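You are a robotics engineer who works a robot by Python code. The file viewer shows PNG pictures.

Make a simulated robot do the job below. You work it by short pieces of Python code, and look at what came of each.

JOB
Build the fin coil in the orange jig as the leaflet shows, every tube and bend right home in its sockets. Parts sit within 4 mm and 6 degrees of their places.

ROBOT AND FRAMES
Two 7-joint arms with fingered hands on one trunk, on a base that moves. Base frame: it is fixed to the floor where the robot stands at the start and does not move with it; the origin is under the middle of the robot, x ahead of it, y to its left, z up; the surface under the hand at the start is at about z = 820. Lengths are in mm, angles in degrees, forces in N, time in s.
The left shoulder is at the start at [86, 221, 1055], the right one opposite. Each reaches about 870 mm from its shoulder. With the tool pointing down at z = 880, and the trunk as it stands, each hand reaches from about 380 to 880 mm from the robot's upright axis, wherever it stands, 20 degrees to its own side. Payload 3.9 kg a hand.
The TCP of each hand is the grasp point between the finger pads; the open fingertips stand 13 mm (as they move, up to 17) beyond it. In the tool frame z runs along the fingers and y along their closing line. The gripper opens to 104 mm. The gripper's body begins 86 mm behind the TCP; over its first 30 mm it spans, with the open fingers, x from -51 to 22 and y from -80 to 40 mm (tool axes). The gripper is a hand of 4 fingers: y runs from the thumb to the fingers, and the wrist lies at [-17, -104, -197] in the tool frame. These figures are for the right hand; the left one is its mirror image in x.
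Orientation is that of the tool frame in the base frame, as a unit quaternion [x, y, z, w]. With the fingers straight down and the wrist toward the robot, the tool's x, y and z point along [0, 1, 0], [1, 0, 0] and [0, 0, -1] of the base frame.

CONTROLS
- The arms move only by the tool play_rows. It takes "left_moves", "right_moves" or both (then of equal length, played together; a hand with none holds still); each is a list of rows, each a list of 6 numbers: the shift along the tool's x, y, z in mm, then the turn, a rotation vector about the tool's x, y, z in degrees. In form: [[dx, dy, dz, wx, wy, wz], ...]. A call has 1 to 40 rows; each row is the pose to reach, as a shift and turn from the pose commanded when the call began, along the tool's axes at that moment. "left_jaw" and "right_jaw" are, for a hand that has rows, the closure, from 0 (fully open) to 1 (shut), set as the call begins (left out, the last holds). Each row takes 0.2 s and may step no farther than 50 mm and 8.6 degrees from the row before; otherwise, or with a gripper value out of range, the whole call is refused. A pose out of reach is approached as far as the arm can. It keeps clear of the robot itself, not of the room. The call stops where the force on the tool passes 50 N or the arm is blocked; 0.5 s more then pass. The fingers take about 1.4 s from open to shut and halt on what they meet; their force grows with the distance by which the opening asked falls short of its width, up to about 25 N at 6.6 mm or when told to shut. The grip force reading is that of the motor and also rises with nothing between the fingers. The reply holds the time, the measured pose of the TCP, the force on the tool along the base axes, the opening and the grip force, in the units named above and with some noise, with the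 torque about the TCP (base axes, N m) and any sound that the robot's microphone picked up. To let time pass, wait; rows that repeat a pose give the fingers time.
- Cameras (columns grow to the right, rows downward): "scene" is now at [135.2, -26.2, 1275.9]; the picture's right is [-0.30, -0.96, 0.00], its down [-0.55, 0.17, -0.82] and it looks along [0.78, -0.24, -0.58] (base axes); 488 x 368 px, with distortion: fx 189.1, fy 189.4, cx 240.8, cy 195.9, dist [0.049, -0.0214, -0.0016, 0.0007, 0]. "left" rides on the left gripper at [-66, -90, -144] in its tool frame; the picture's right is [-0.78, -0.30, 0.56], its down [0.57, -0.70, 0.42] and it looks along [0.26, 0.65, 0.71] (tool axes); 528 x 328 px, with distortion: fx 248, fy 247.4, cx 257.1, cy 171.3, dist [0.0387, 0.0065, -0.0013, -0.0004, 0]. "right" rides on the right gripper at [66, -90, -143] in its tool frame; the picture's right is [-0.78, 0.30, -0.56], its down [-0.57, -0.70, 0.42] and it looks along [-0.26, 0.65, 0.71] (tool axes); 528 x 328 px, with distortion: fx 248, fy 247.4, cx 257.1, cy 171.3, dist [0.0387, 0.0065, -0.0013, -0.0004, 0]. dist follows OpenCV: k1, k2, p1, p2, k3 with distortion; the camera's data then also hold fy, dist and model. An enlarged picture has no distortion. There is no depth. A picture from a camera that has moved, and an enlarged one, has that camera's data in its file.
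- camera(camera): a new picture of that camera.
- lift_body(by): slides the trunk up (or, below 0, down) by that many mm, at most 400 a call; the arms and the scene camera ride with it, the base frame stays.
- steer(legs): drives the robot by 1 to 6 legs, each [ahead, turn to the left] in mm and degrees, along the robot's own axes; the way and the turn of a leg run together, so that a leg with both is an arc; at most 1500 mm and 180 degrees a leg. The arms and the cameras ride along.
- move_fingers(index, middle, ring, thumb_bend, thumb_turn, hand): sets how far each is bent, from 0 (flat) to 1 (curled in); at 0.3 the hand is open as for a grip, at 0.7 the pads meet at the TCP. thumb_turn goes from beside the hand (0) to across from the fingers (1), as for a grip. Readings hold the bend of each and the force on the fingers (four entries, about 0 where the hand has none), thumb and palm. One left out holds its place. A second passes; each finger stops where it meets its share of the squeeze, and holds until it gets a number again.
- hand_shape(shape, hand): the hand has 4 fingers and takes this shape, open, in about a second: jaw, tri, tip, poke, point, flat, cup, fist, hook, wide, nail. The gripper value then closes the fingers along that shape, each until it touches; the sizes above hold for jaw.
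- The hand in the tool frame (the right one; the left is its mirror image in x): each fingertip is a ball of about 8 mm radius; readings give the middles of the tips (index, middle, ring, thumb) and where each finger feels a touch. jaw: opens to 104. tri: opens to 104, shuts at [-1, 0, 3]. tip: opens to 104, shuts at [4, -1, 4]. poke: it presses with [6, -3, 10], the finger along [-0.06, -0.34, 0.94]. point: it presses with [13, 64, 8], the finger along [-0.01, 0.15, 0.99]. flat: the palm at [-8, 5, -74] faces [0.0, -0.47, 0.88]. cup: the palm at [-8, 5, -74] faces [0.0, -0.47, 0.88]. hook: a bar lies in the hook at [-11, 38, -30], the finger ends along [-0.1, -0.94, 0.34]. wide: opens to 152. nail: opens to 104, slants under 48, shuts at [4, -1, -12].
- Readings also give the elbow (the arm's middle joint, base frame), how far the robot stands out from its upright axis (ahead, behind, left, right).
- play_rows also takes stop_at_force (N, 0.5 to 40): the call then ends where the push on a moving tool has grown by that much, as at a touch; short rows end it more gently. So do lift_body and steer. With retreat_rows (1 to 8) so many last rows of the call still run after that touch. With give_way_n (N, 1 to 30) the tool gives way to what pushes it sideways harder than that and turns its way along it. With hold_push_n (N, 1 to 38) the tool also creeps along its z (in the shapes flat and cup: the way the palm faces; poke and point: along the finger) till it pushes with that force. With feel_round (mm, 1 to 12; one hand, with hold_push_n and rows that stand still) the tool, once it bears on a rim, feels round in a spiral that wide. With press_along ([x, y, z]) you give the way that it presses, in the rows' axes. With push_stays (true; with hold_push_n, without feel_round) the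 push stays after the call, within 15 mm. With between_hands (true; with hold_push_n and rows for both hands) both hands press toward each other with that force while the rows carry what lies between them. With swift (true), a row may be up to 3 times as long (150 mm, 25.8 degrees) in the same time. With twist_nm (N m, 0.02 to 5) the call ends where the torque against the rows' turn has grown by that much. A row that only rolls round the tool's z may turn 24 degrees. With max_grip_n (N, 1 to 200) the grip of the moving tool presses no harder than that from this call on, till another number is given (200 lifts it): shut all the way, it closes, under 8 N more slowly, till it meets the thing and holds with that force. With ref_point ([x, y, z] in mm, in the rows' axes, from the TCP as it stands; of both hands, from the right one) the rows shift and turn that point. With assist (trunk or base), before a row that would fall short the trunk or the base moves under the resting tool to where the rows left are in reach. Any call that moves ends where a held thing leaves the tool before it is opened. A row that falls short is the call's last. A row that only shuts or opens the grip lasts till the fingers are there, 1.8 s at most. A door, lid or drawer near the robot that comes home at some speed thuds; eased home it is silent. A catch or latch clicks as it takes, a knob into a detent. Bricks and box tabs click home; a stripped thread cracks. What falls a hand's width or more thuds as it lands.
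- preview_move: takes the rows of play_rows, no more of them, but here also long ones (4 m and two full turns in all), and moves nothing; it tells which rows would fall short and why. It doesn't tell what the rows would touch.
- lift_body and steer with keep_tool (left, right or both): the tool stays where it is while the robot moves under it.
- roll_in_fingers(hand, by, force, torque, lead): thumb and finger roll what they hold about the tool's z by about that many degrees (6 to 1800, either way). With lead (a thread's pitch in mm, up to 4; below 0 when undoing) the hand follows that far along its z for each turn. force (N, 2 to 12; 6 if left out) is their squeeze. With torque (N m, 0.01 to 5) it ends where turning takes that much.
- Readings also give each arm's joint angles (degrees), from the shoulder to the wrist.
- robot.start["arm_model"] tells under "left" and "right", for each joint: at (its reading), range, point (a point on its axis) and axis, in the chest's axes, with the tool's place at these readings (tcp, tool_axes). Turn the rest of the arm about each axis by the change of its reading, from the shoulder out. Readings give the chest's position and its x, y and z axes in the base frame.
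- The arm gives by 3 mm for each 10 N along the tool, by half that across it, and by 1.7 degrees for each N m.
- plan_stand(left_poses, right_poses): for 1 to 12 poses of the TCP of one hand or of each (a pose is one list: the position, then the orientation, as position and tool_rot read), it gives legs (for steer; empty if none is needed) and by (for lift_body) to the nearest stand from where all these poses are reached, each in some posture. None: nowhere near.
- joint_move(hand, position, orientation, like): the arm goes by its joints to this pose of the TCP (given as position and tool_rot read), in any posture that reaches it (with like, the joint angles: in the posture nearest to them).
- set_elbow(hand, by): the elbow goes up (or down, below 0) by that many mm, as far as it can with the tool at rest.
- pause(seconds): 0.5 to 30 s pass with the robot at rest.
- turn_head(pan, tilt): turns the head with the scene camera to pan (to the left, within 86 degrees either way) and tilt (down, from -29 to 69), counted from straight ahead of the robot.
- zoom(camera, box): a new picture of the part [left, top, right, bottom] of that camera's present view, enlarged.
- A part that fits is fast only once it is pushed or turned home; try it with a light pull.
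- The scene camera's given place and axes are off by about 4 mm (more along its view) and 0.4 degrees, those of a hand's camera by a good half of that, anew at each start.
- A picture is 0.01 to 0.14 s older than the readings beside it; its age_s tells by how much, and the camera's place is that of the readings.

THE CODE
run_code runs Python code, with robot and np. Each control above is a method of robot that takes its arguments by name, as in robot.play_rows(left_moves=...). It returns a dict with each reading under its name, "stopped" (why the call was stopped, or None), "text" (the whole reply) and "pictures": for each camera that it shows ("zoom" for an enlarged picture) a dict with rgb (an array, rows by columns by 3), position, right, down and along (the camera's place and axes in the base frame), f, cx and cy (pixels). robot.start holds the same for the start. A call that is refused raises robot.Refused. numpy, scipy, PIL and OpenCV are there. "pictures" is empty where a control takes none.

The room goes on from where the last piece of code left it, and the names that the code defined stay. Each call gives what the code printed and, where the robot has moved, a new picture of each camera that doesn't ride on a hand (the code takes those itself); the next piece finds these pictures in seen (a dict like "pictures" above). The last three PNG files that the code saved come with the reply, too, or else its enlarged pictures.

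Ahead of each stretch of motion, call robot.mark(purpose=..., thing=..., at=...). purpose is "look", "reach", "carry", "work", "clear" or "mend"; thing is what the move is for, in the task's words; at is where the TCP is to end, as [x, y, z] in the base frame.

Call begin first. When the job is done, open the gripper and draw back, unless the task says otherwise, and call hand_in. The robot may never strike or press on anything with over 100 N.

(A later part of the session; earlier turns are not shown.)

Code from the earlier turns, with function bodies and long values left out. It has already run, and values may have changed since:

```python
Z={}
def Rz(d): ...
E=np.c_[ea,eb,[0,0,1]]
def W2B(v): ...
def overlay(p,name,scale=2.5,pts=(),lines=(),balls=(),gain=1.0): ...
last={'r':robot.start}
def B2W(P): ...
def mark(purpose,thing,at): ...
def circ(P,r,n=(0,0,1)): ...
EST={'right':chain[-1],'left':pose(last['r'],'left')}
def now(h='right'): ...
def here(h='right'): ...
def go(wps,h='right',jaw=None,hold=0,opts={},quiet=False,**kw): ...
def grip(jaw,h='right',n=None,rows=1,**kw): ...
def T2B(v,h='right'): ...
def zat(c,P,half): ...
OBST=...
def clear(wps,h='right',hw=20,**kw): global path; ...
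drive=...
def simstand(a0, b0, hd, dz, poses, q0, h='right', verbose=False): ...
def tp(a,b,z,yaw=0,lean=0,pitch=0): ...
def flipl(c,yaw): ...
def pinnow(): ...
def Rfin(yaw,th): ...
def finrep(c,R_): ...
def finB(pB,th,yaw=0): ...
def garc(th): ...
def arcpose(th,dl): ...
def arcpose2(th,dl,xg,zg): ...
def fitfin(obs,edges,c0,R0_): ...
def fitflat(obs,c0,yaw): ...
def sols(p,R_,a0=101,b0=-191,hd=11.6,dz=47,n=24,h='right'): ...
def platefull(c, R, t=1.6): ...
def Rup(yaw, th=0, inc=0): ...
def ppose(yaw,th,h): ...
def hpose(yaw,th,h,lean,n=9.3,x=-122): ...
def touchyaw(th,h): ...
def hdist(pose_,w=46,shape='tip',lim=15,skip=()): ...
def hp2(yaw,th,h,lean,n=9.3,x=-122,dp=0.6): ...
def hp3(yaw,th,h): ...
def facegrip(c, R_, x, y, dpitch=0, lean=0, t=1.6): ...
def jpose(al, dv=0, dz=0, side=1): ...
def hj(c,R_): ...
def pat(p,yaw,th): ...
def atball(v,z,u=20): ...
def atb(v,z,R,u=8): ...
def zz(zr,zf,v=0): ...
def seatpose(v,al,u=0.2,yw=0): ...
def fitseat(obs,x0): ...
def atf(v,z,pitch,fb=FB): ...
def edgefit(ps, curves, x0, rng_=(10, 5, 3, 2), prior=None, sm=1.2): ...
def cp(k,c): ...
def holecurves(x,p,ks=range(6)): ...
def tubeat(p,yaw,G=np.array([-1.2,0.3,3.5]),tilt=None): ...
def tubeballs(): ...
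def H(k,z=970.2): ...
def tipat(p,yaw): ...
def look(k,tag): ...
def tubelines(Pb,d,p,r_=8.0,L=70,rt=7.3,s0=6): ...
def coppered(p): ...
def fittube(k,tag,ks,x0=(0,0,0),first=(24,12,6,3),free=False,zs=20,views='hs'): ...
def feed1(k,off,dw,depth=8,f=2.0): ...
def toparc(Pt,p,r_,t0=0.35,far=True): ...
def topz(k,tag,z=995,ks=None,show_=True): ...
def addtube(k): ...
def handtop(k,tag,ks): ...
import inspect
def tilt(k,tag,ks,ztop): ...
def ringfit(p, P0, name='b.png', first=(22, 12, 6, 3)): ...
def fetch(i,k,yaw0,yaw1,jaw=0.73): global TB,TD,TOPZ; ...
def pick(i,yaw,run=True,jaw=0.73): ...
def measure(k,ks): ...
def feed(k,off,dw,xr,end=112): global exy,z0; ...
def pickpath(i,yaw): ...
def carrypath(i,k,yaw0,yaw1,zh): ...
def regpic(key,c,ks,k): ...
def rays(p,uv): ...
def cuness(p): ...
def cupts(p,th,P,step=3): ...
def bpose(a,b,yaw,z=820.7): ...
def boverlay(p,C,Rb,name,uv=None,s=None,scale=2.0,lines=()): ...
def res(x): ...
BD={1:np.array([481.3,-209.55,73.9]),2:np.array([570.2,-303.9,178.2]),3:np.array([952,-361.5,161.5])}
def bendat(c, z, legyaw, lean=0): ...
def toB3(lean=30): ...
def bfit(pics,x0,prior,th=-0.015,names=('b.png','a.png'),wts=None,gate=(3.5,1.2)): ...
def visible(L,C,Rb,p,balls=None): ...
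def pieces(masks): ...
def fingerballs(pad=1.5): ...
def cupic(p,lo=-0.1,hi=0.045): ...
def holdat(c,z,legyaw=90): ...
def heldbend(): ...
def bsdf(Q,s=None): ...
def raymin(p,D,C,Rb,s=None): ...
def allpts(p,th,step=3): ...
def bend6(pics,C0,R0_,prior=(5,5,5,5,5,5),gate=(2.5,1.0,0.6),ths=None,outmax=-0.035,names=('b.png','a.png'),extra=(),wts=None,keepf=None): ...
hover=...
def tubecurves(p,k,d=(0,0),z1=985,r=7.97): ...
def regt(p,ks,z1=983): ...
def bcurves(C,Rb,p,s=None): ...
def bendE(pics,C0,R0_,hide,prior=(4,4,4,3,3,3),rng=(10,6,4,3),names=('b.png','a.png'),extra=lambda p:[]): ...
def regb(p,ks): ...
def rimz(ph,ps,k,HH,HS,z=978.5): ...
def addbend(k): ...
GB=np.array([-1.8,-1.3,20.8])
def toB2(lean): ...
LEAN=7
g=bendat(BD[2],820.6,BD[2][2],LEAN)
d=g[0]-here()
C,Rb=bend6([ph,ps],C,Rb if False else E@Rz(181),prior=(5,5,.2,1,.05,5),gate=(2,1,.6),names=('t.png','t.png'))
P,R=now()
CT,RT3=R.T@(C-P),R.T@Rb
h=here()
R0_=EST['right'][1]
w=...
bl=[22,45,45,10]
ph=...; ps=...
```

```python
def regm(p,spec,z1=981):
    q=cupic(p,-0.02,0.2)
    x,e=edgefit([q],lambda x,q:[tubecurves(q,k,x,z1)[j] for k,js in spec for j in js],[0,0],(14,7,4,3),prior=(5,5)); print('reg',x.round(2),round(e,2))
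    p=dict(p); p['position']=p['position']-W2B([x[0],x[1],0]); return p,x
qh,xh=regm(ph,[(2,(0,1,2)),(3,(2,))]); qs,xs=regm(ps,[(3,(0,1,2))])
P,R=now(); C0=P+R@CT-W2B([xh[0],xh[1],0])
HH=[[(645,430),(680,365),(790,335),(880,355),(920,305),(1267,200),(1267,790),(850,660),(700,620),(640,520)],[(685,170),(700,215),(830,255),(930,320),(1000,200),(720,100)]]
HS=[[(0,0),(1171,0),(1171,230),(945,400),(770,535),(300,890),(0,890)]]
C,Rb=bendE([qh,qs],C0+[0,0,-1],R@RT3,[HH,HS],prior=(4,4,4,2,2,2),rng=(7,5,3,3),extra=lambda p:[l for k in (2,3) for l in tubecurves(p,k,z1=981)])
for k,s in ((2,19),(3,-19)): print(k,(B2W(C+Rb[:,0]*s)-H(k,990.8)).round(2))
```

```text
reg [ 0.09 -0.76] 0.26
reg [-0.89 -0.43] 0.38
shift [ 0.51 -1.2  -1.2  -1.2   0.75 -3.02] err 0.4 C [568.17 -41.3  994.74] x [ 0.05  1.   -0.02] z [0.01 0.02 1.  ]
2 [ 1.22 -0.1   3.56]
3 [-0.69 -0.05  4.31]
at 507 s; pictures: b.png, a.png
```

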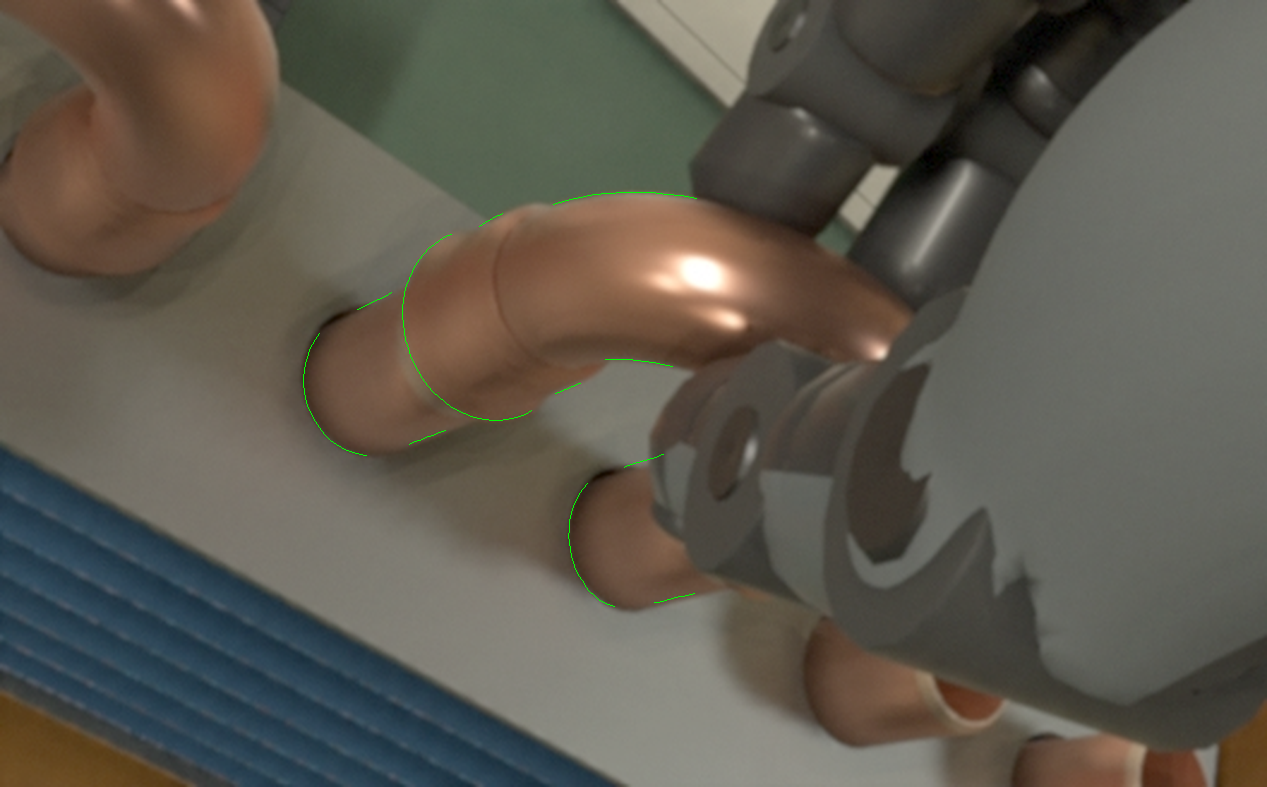

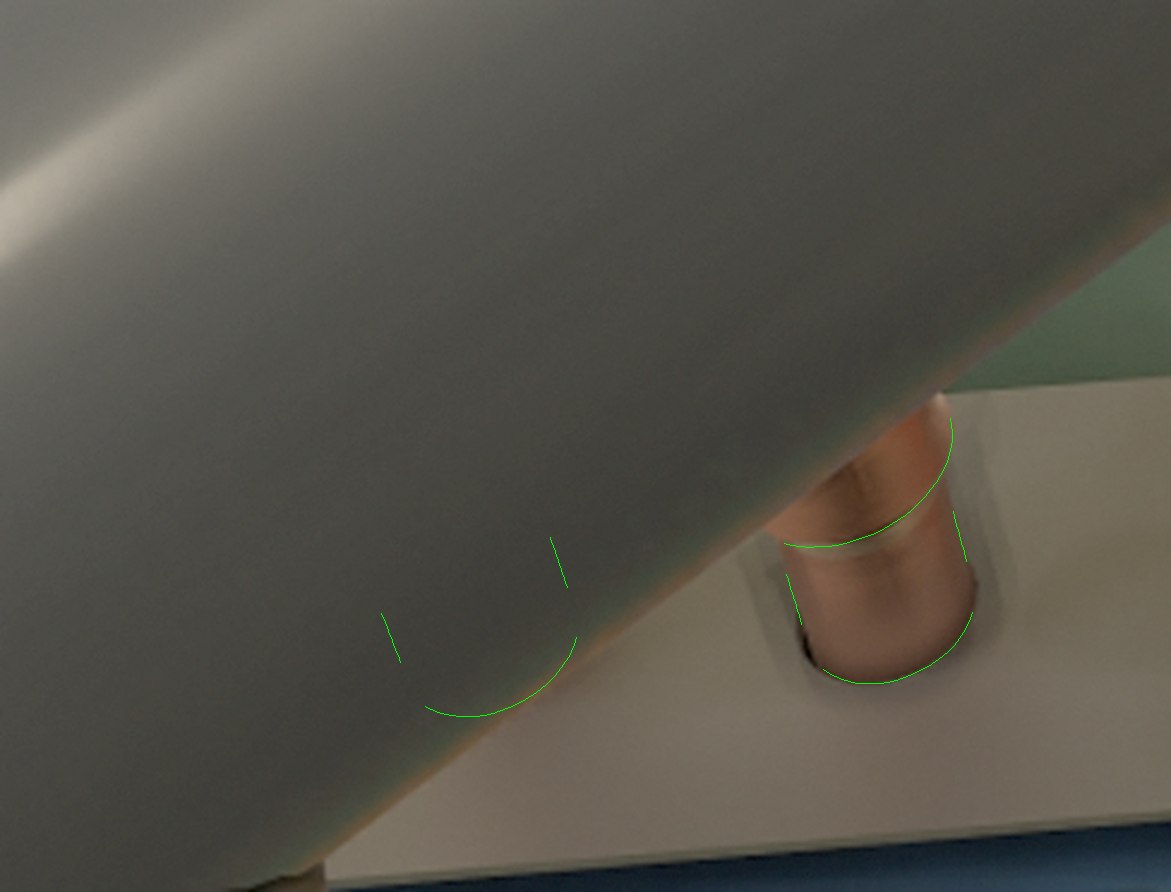

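```python
def seat(C,dyaw,off,gap,f=7,deep=17.5):
    R0_=EST['right'][1]; h=here(); c=B2W(C); R_=Rz(dyaw)@R0_; p1=c+Rz(dyaw)@(h-c)+[-off[0],-off[1],-max(gap-2.0,0)]; zt=h[2]-gap
    mark('work','top bend',np.r_[p1[:2],zt-12])
    r=go([(p1,R_),(np.r_[p1[:2],zt-deep],R_)],v=14,blend=0.4,opts=dict(stop_at_force=f)); print('depth',round(zt-B2W(now()[0])[2],1)); return r
P,R=now(); CT,RT3=R.T@(C+W2B([xh[0],xh[1],0])-P),R.T@Rb
r=seat(C,1.8,(0.3,0),4.2,deep=15.2)
ph,ps=hover('w1',2.5)
```

```text
t 509.0 stop None | est [ 568.11  -36.08 1014.09] meas [ 567.44  -35.54 1014.8 ] rot [-1.98 -6.55  0.78] | F [-0.96 -0.27  6.4 ] T [ 0.02  0.07 -0.02] | w 9.6 ff [8.3, 5.1, 0.1, 0.1, 13.6, 0.0]
   tips [[8.3, 12.1, 3.9], [-10.6, 13.2, 3.1], [-30.3, -3.7, -65.0], [-0.8, -15.4, 2.8]] touch [[7.8, 6.2, 4.4], [-10.8, 7.1, 3.6], None, [0.4, -9.2, 3.2]] q [108.1, 35.3, -95.4, 119.5, 68.9, -88.3, 118.7] elbow [ 504.17 -364.97 1316.3 ] chest z 1189.9
   >> stops so far: 1
depth 12.6
at 509 s; pictures: scene, b.png, a.png
```

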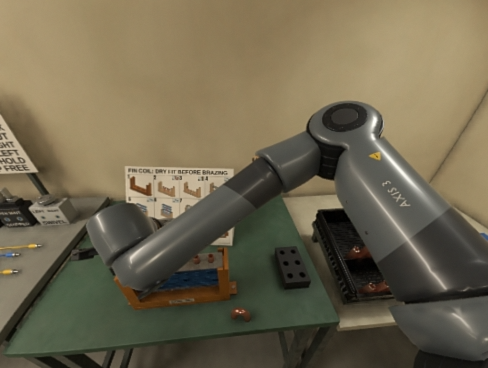

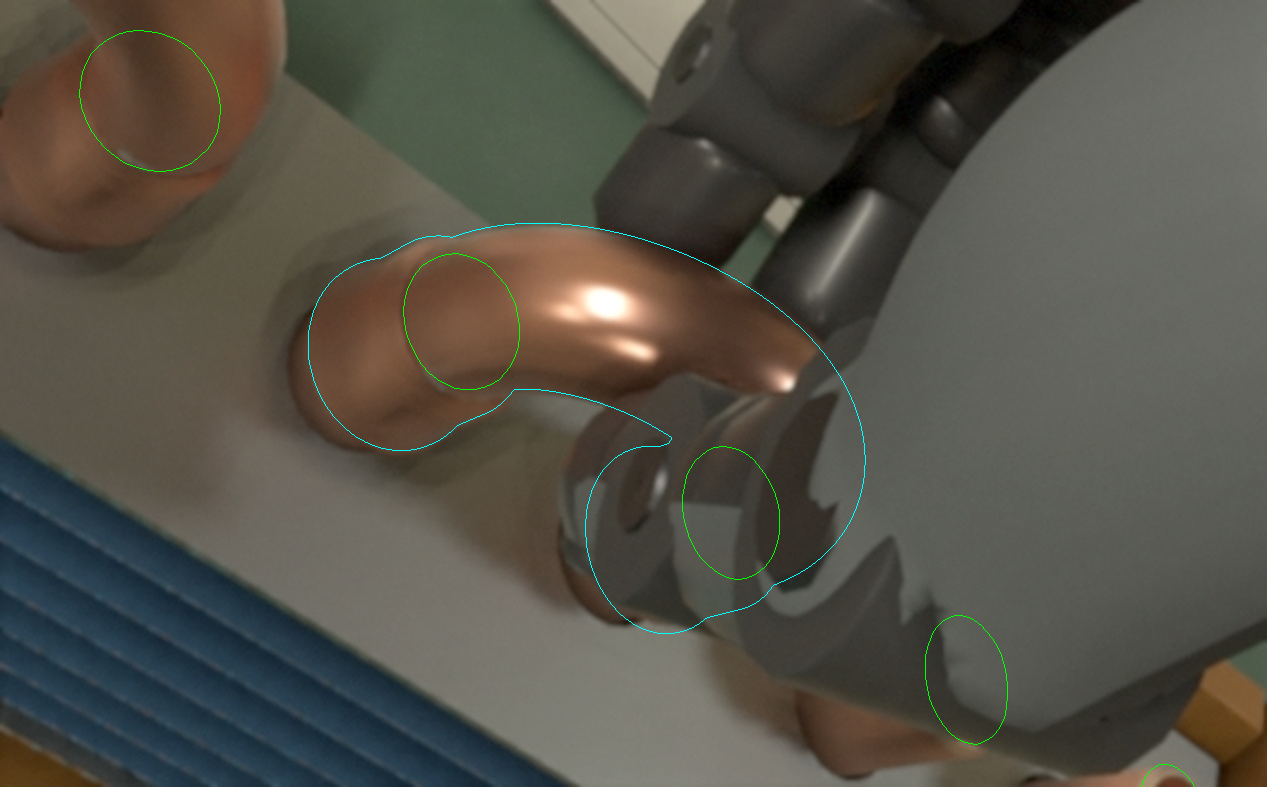

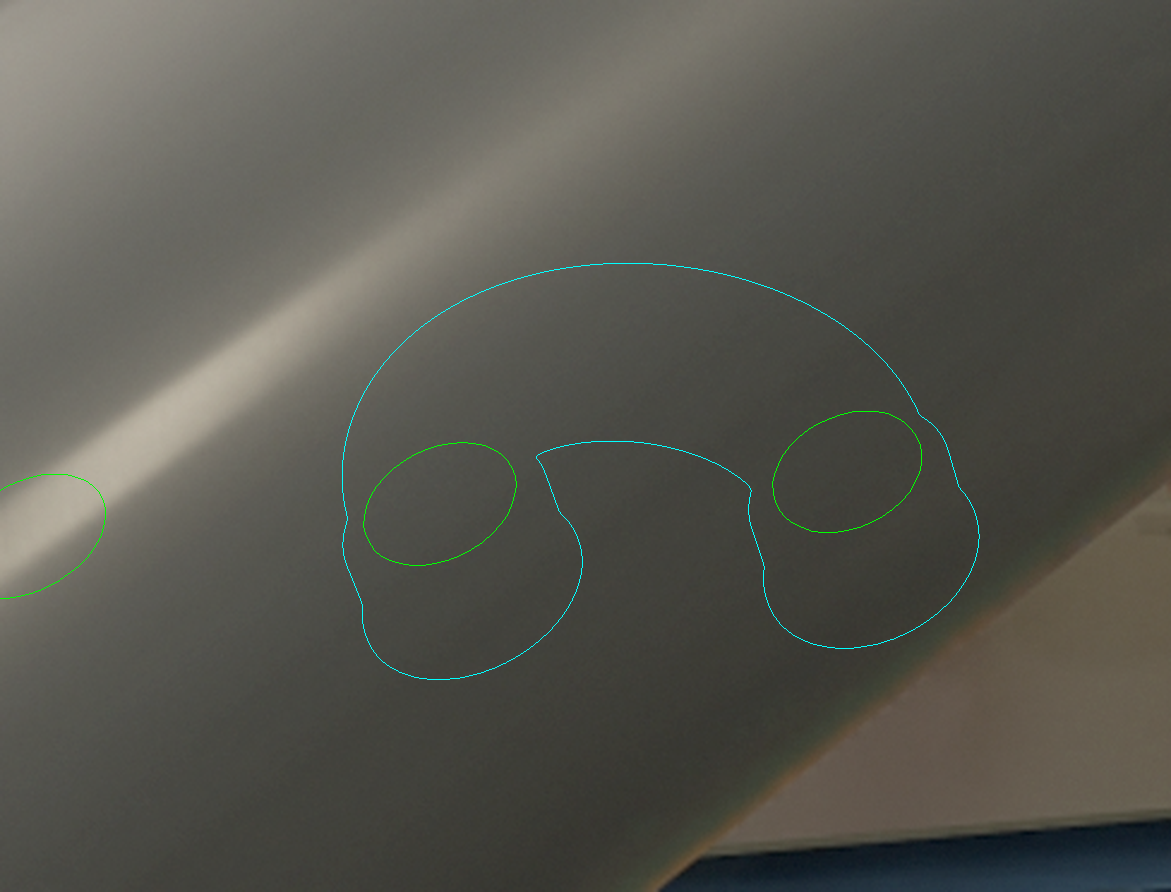

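```python
print([l for l in r['text'].split('\n') if l.startswith('trunk')]); addbend(2)
for dz in (143,200,240):
  for ln in (0,8,14):
    g=bendat(BD[1],820.6,BD[1][2],ln); h=here()
    w=[(h+[0,0,max(dz-143,35)],EST['right'][1]),tp(495,-75,1030,-2,ln),tp(470,-160,950,-10,ln),(g[0]+[-3,8,45],g[1]),g,(g[0]+[0,0,45],g[1]),tp(475,-160,985,-8,ln),tp(490,-130,1045,-3,ln),bendat(H(4.5),1012,90,ln),bendat(H(4.5),979,90,ln)]
    o=simstand(101,-191,11.6,dz,w,last['r']['right_joint angles'])
    print(dz,ln,[round(x[0],1) for x in o],[int(x[2][3]) for x in o],hdist(g,34,'tri',25,skip=('table','bend1')),hdist(w[3],34,'tri',25,skip=('table','bend1')))
```

```text
['trunk travel left (down, up): [-643.0, 297.0]']
143 0 [np.float64(0.0), np.float64(0.0), np.float64(80.8), np.float64(65.5), np.float64(6.1), np.float64(62.7), np.float64(83.3), np.float64(37.7), np.float64(0.0), np.float64(0.0)] [119, 138, 144, 144, 144, 144, 144, 144, 135, 135] {('base', 'index'): 21.8, ('wallR', 'index'): 14.7, ('wallR', 'palm'): 18.7} {('wallR', 'index'): 8.4, ('wallR', 'palm'): 16.0, ('rail-1-1', 'index'): 20.9}
143 8 [np.float64(0.0), np.float64(0.0), np.float64(28.2), np.float64(18.5), np.float64(0.0), np.float64(24.7), np.float64(43.5), np.float64(0.0), np.float64(0.0), np.float64(0.0)] [119, 133, 144, 144, 141, 144, 144, 143, 131, 131] {('base', 'index'): 17.1, ('wallR', 'index'): 3.0, ('wallR', 'palm'): 5.8, ('wallR', 'middle'): 24.2, ('rail-1-1', 'index'): 13.8, ('rail-1-1', 'palm'): 15.9, ('coil', 'index'): 20.5, ('coil', 'palm'): 23.2} {('wallR', 'index'): 0.6, ('wallR', 'palm'): 6.0, ('wallR', 'middle'): 18.9, ('rail-1-1', 'index'): 9.0, ('rail-1-1', 'palm'): 12.2, ('coil', 'index'): 17.8, ('coil', 'palm'): 23.1}
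143 14 [np.float64(0.0), np.float64(0.0), np.float64(0.0), np.float64(0.0), np.float64(0.0), np.float64(0.0), np.float64(5.5), np.float64(0.0), np.float64(0.0), np.float64(0.0)] [119, 129, 142, 141, 138, 142, 144, 139, 128, 127] {('base', 'index'): 13.5, ('wallR', 'index'): -3.7, ('wallR', 'palm'): -0.9, ('wallR', 'middle'): 13.5, ('rail-1-1', 'index'): 4.0, ('rail-1-1', 'palm'): 5.9, ('coil', 'index'): 12.2, ('coil', 'palm'): 14.5} {('wallR', 'index'): -3.8, ('wallR', 'palm'): 2.2, ('wallR', 'middle'): 9.0, ('rail-1-1', 'index'): 1.2, ('rail-1-1', 'palm'): 3.7, ('rail-1-1', 'middle'): 20.0, ('coil', 'index'): 11.5, ('coil', 'palm'): 15.7}
200 0 [np.float64(0.0), np.float64(0.0), np.float64(19.7), np.float64(0.0), np.float64(0.0), np.float64(0.0), np.float64(35.3), np.float64(22.4), np.float64(0.0), np.float64(0.0)] [119, 137, 144, 142, 135, 142, 144, 144, 134, 133] {('base', 'index'): 21.8, ('wallR', 'index'): 14.7, ('wallR', 'palm'): 18.7} {('wallR', 'index'): 8.4, ('wallR', 'palm'): 16.0, ('rail-1-1', 'index'): 20.9}
200 8 [np.float64(0.0), np.float64(0.0), np.float64(0.0), np.float64(0.0), np.float64(0.0), np.float64(0.0), np.float64(6.9), np.float64(0.0), np.float64(0.0), np.float64(0.0)] [119, 132, 142, 139, 133, 139, 144, 142, 130, 129] {('base', 'index'): 17.1, ('wallR', 'index'): 3.0, ('wallR', 'palm'): 5.8, ('wallR', 'middle'): 24.2, ('rail-1-1', 'index'): 13.8, ('rail-1-1', 'palm'): 15.9, ('coil', 'index'): 20.5, ('coil', 'palm'): 23.2} {('wallR', 'index'): 0.6, ('wallR', 'palm'): 6.0, ('wallR', 'middle'): 18.9, ('rail-1-1', 'index'): 9.0, ('rail-1-1', 'palm'): 12.2, ('coil', 'index'): 17.8, ('coil', 'palm'): 23.1}
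200 14 [np.float64(0.0), np.float64(0.0), np.float64(0.0), np.float64(0.0), np.float64(0.0), np.float64(0.0), np.float64(0.0), np.float64(0.0), np.float64(0.0), np.float64(0.0)] [119, 128, 138, 136, 130, 136, 141, 139, 127, 126] {('base', 'index'): 13.5, ('wallR', 'index'): -3.7, ('wallR', 'palm'): -0.9, ('wallR', 'middle'): 13.5, ('rail-1-1', 'index'): 4.0, ('rail-1-1', 'palm'): 5.9, ('coil', 'index'): 12.2, ('coil', 'palm'): 14.5} {('wallR', 'index'): -3.8, ('wallR', 'palm'): 2.2, ('wallR', 'middle'): 9.0, ('rail-1-1', 'index'): 1.2, ('rail-1-1', 'palm'): 3.7, ('rail-1-1', 'middle'): 20.0, ('coil', 'index'): 11.5, ('coil', 'palm'): 15.7}
240 0 [np.float64(0.0), np.float64(0.0), np.float64(0.0), np.float64(0.0), np.float64(0.0), np.float64(0.0), np.float64(0.0), np.float64(0.0), np.float64(0.0), np.float64(0.0)] [119, 134, 141, 136, 129, 135, 142, 143, 132, 130] {('base', 'index'): 21.8, ('wallR', 'index'): 14.7, ('wallR', 'palm'): 18.7} {('wallR', 'index'): 8.4, ('wallR', 'palm'): 16.0, ('rail-1-1', 'index'): 20.9}
240 8 [np.float64(0.0), np.float64(0.0), np.float64(0.0), np.float64(0.0), np.float64(0.0), np.float64(0.0), np.float64(0.0), np.float64(0.0), np.float64(0.0), np.float64(0.0)] [119, 130, 137, 133, 127, 133, 140, 140, 129, 127] {('base', 'index'): 17.1, ('wallR', 'index'): 3.0, ('wallR', 'palm'): 5.8, ('wallR', 'middle'): 24.2, ('rail-1-1', 'index'): 13.8, ('rail-1-1', 'palm'): 15.9, ('coil', 'index'): 20.5, ('coil', 'palm'): 23.2} {('wallR', 'index'): 0.6, ('wallR', 'palm'): 6.0, ('wallR', 'middle'): 18.9, ('rail-1-1', 'index'): 9.0, ('rail-1-1', 'palm'): 12.2, ('coil', 'index'): 17.8, ('coil', 'palm'): 23.1}
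240 14 [np.float64(0.0), np.float64(0.0), np.float64(0.0), np.float64(0.0), np.float64(0.0), np.float64(0.0), np.float64(0.0), np.float64(0.0), np.float64(0.0), np.float64(0.0)] [119, 126, 134, 130, 124, 131, 138, 137, 125, 123] {('base', 'index'): 13.5, ('wallR', 'index'): -3.7, ('wallR', 'palm'): -0.9, ('wallR', 'middle'): 13.5, ('rail-1-1', 'index'): 4.0, ('rail-1-1', 'palm'): 5.9, ('coil', 'index'): 12.2, ('coil', 'palm'): 14.5} {('wallR', 'index'): -3.8, ('wallR', 'palm'): 2.2, ('wallR', 'middle'): 9.0, ('rail-1-1', 'index'): 1.2, ('rail-1-1', 'palm'): 3.7, ('rail-1-1', 'middle'): 20.0, ('coil', 'index'): 11.5, ('coil', 'palm'): 15.7}
at 509 s; pictures: none, as the robot has not moved
```

```python
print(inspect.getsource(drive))
h0=here(); mark('clear','top bend',h0+[0,0,36])
r=grip(0.67,rows=1)
r=go([(here()+[0,2,38],EST['right'][1])],v=150)
mark('reach','top bend',here()+[-98,-20,0])
r=drive([[-100,0]])
Z['b1s']=zat('scene',W2B([*BD[1][:2],842]),17); ps=cp('b1s','scene')
C,Rb=bend6([ps],*bpose(*BD[1]),prior=(5,5,.03,.05,.05,5),gate=(5,2,1,.6),names=('a.png',))
Z['chk1']=zat('scene',W2B(H(2.5,990)),46); p=cp('chk1','scene')
L=[l for k in (0.5,2.5) for l in bcurves(W2B(H(k,979)),E@Rz(90),p)]+[circ(W2B(H(j,990.8)),6.9) for j in (4,5)]
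overlay(p,'b.png',2.7,gain=1.4,lines=L)
```

```text
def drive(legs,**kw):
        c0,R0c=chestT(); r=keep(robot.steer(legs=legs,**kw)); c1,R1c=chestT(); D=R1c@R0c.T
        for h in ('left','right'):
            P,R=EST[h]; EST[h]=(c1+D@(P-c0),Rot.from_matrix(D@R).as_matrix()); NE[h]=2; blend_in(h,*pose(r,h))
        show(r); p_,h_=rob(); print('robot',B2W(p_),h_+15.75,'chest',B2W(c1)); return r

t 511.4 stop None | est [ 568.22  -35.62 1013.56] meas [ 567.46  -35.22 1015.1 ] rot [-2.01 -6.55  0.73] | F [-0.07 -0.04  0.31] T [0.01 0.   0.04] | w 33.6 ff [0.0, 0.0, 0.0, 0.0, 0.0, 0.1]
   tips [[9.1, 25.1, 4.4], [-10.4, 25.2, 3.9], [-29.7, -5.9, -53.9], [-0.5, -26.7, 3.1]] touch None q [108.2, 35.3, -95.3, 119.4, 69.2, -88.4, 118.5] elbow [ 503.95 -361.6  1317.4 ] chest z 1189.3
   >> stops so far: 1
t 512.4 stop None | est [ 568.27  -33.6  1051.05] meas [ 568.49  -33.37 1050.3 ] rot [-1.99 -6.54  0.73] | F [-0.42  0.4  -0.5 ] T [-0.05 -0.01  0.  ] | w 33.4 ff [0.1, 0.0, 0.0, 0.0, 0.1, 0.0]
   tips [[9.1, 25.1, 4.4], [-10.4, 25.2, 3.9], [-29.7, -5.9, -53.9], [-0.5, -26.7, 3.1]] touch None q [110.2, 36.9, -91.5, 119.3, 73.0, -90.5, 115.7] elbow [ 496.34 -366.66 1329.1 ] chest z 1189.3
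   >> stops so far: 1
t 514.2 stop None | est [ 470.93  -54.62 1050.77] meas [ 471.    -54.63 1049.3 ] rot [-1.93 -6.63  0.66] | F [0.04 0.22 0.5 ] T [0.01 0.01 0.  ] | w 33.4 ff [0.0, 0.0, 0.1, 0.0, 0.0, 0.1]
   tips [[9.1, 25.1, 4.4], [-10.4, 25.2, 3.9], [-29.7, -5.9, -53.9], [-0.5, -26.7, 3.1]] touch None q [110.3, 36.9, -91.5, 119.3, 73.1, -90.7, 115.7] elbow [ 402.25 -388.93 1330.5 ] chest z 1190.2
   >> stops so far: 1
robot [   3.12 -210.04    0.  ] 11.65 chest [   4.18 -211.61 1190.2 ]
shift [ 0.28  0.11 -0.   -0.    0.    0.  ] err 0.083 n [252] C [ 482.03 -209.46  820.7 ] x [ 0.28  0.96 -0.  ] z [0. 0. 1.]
at 514 s; pictures: scene, a.png, b.png
```

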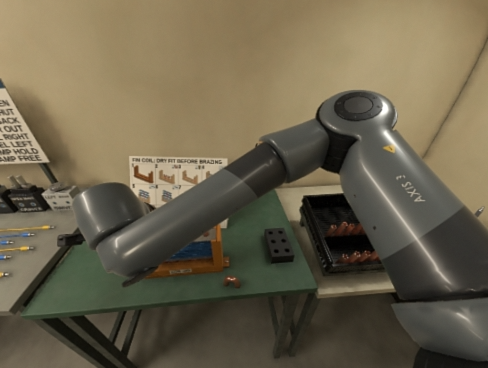

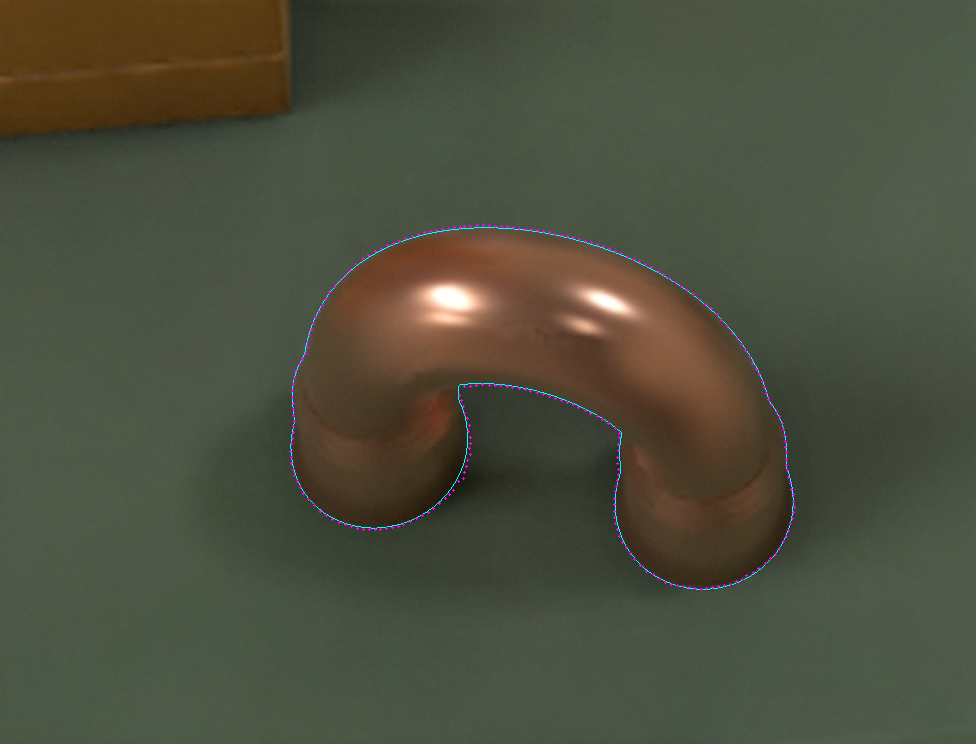

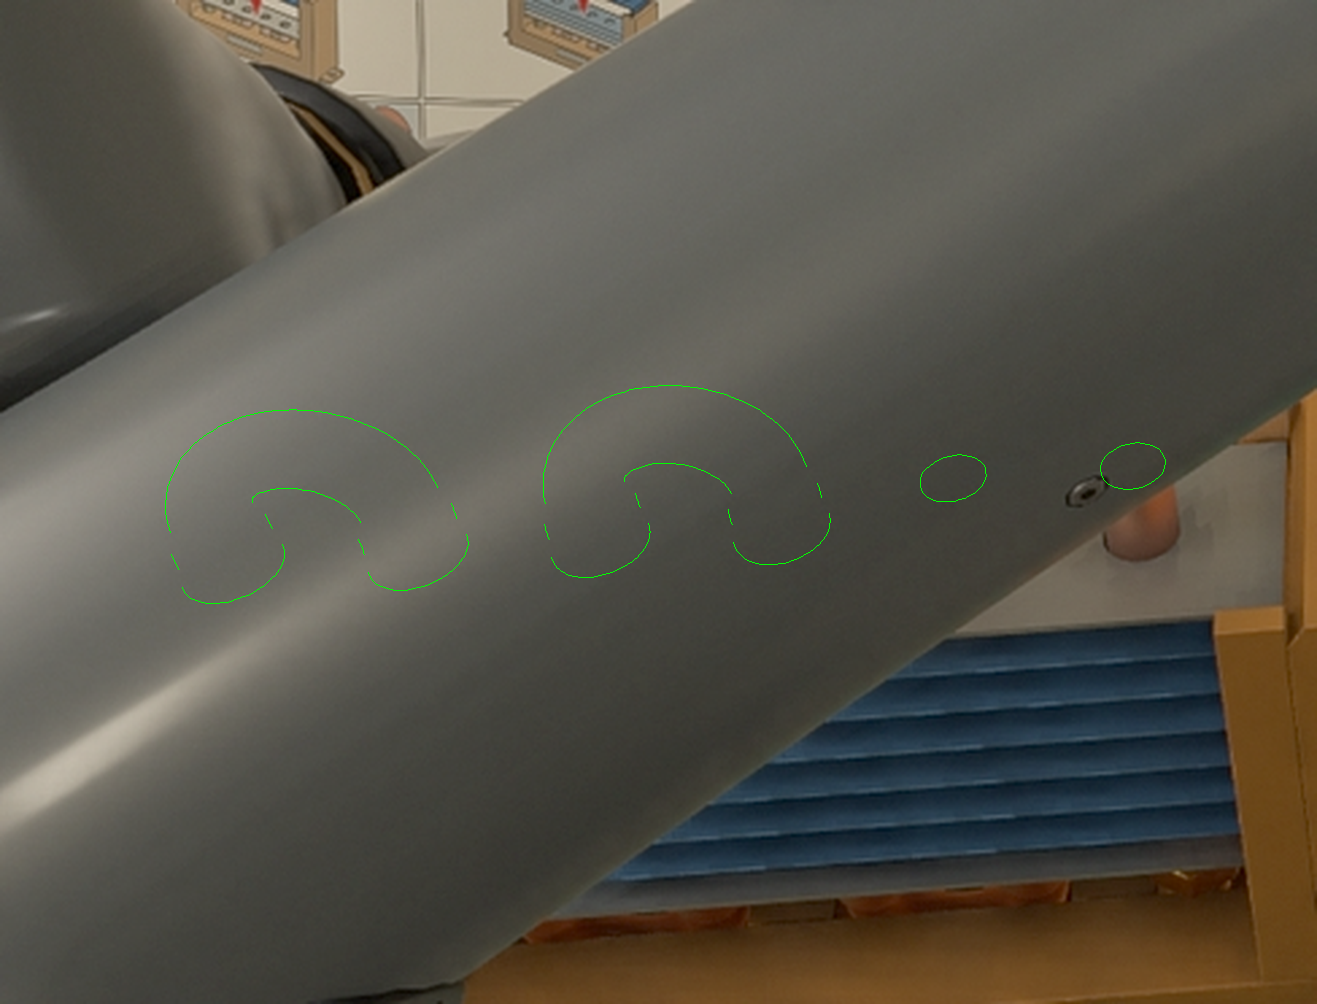

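```python
BD[1]=np.array([482.3,-209.4,73.9]); LEAN=0; g=bendat(BD[1],820.6,BD[1][2],LEAN)
w=[tp(462,-175,975,-12,1),(g[0]+[-3,0,48],g[1]),g]; bl=[45,22]
if clear(w,hw=32,v=220,w=40,lim=22,skip=('bend1',),blend=bl):
    mark('reach','top bend',g[0])
    r=go(w,v=220,w=40,blend=bl); print('off',g[0]-here())
    Z['b1h']=zat('right',W2B([*BD[1][:2],842]),70); ph=cp('b1h','right')
    C,Rb=bend6([ph],*bpose(*BD[1]),prior=(5,5,.03,.05,.05,5),gate=(4,2,1,.6))
    P,R=now(); print('arch centre in tool',R.T@(C+Rb[:,2]*14-P),'wanted',GB)
    Z['chk1']=zat('scene',W2B(H(2.5,990)),46); p=cp('chk1','scene')
    L=[l for k in (0.5,2.5) for l in bcurves(W2B(H(k,979)),E@Rz(90),p)]+[circ(W2B(H(j,990.8)),6.9) for j in (4,5)]
    overlay(p,'a.png',2.7,gain=1.4,lines=L)
```

```text
9 rows; near: {('wallR', 'index'): (7.2, 5), ('wallR', 'middle'): (18.7, 4), ('rail-1-1', 'index'): (15.6, 4), ('wallR', 'palm'): (18.2, 8), ('base', 'index'): (20.3, 8)} | end q [  89.   52. -115.  131.   40.  -81.  140.]
t 516.4 stop None | est [ 483.58 -208.58  855.13] meas [ 482.96 -209.8   855.1 ] rot [ 0.05 -0.03 15.94] | F [-0.85 -0.66  0.4 ] T [-0.02 -0.03  0.02] | w 33.4 ff [0.0, 0.0, 0.1, 0.1, 0.0, 0.1]
   tips [[9.1, 25.1, 4.4], [-10.4, 25.2, 3.9], [-29.7, -5.9, -53.9], [-0.5, -26.7, 3.1]] touch None q [87.9, 52.2, -115.0, 130.7, 39.1, -81.0, 139.5] elbow [ 412.02 -494.33 1232.7 ] chest z 1194.5
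   >> stops so far: 1
off [0.47 0.55 0.27]
shift [ 0.77  1.37 -0.    0.   -0.   -0.36] err 0.066 n [175] C [ 483.07 -208.03  820.7 ] x [0.28 0.96 0.  ] z [-0. -0.  1.]
arch centre in tool [ 0.4  -0.63 20.43] wanted [-1.8 -1.3 20.8]
at 516 s; pictures: scene, b.png, a.png
```

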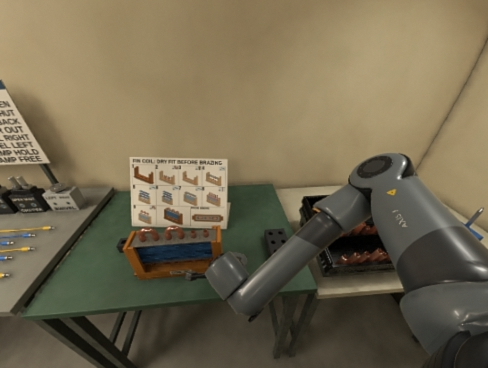

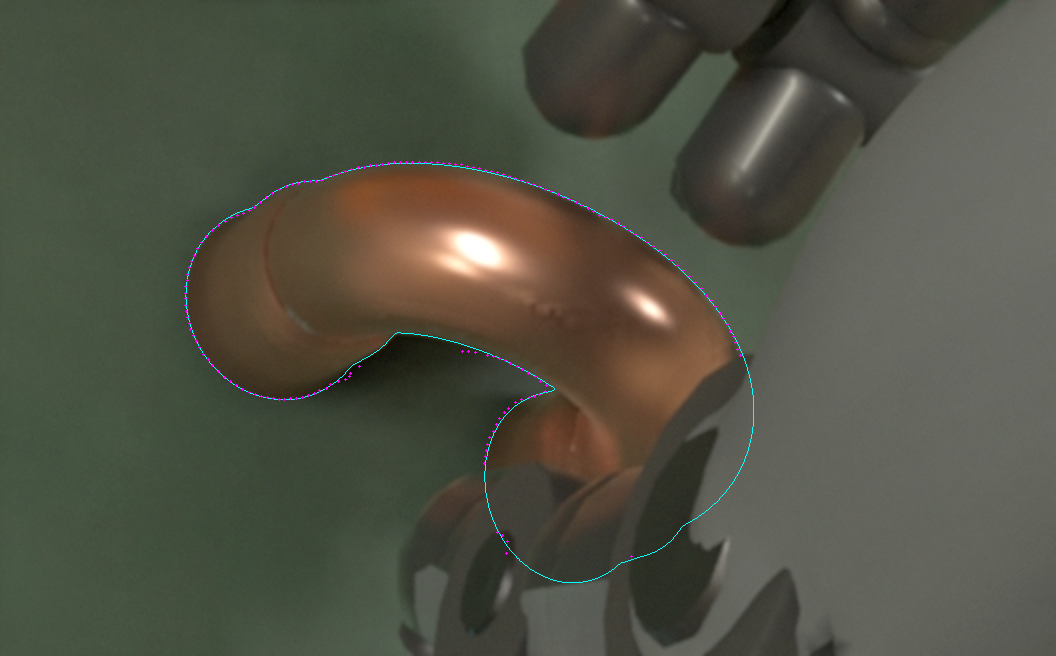

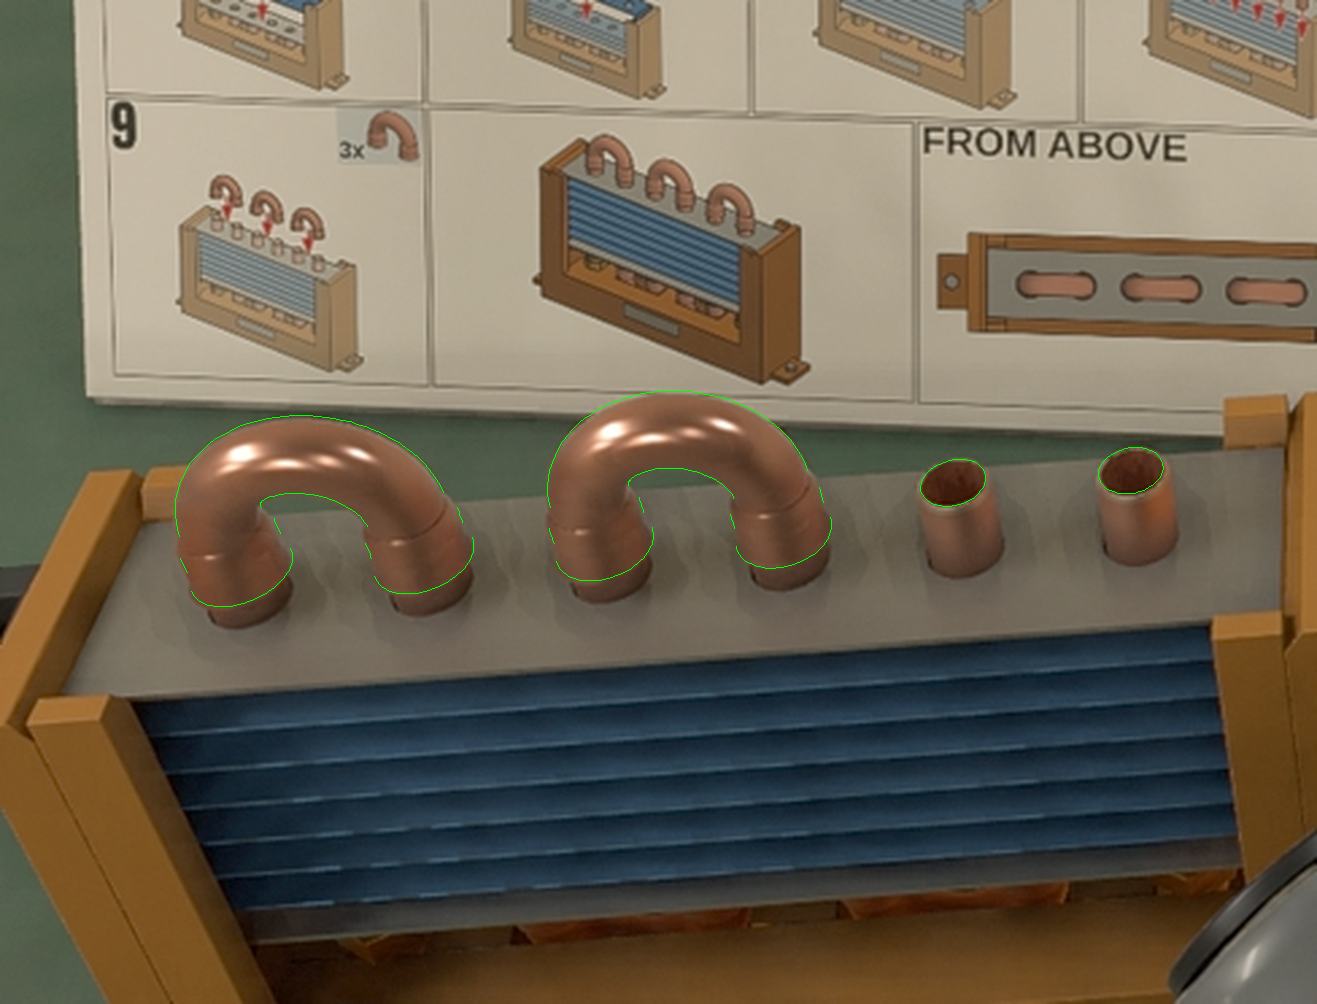

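```python
r=grip(1.0,n=13,rows=3)
Z['b1h3']=zat('right',W2B([*BD[1][:2],842]),70); ph=cp('b1h3','right')
C,Rb=bend6([ph],C,Rb,prior=(5,5,.05,1,1,5),gate=(4,2,1,.6))
P,R=now(); CT,RT3=R.T@(C-P),R.T@Rb; print(CT)
OBST.pop('bend1',None); h=here(); R0_=EST['right'][1]
w=[(h+[-4,-2,50],R0_),holdat((474,-200),985,79),holdat((520,-160),1024,85),holdat(H(4.5)[:2]+[-4,-3],1018),holdat(H(4.5),997.5)]; bl=[22,35,30,10]
print(clear(w,hw=16,held=heldbend(),v=220,w=40,lim=22,skip=('table',),blend=bl))
```

```text
t 518.1 stop None | est [ 483.43 -208.75  855.12] meas [ 483.2  -209.53  855.4 ] rot [ 0.06 -0.02 15.86] | F [-0.22  0.11  0.09] T [ 0.01 -0.01  0.  ] | w 12.0 ff [7.4, 5.6, 0.1, 0.0, 13.0, 0.0]
   tips [[8.2, 12.2, 3.7], [-11.0, 14.1, 2.9], [-29.6, -6.9, -58.7], [0.3, -15.0, 3.1]] touch [[7.5, 7.7, 4.2], [-11.3, 6.7, 2.9], None, [-0.4, -9.5, 3.5]] q [87.9, 52.2, -114.9, 130.8, 39.1, -81.0, 139.5] elbow [ 412.3  -496.44 1232.3 ] chest z 1194.4
   >> stops so far: 1
shift [-2.1  -1.06  0.   -0.02  2.77 -0.57] err 0.047 n [110] C [ 480.97 -209.09  820.7 ] x [ 0.29  0.96 -0.01] z [0.05 0.   1.  ]
[-0.99 -2.24 34.42]
10 rows; near: {('wallR', 'index'): (15.9, 0), ('wallR', 'palm'): (19.6, 0), ('in5', 'held'): (4.5, 9), ('in4', 'held'): (4.5, 9), ('top2', 'held'): (20.0, 9)} | end q [104.  53. -99. 120.  60. -73. 108.]
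True
at 518 s; pictures: scene, b.png
```

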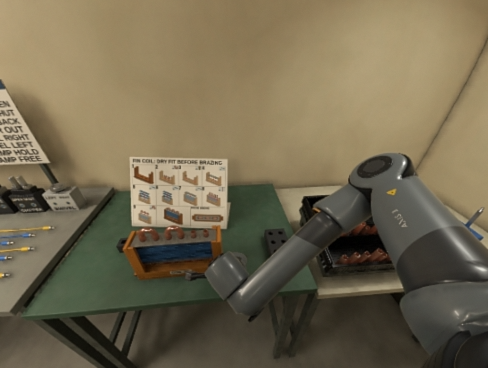

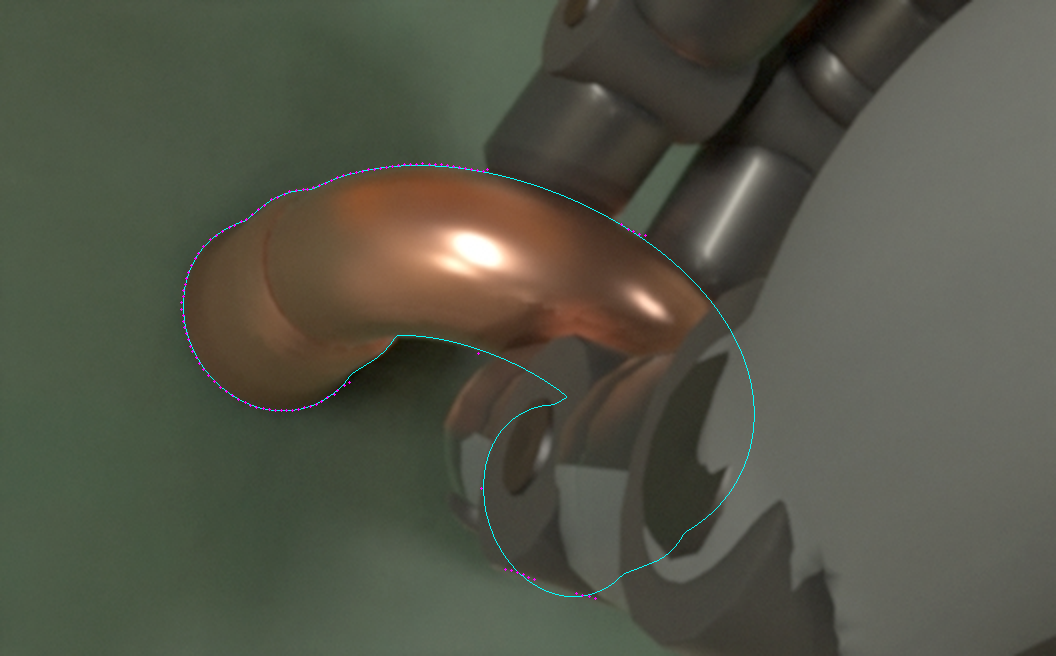

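```python
mark('carry','top bend',holdat(H(4.5),979)[0])
r=go(w,v=220,w=40,blend=bl)
ph,ps=hover('x0',4.5)
```

```text
t 520.4 stop None | est [ 568.67 -116.31 1031.26] meas [ 567.86 -116.98 1031.  ] rot [-2.61  0.71 -1.09] | F [ 1.17  1.37 -0.8 ] T [-0.03 -0.02  0.02] | w 10.5 ff [6.7, 5.7, 0.1, 0.0, 12.6, 0.1]
   tips [[8.2, 12.2, 3.7], [-11.1, 13.1, 3.9], [-30.2, -4.9, -64.1], [0.3, -15.0, 3.1]] touch [[7.6, 7.1, 3.9], [-10.5, 6.9, 4.8], None, [0.5, -9.0, 3.8]] q [104.4, 53.1, -98.6, 119.7, 60.8, -73.8, 107.3] elbow [ 400.4  -474.13 1309.2 ] chest z 1188.1
   >> stops so far: 1
at 520 s; pictures: scene, b.png, a.png
```

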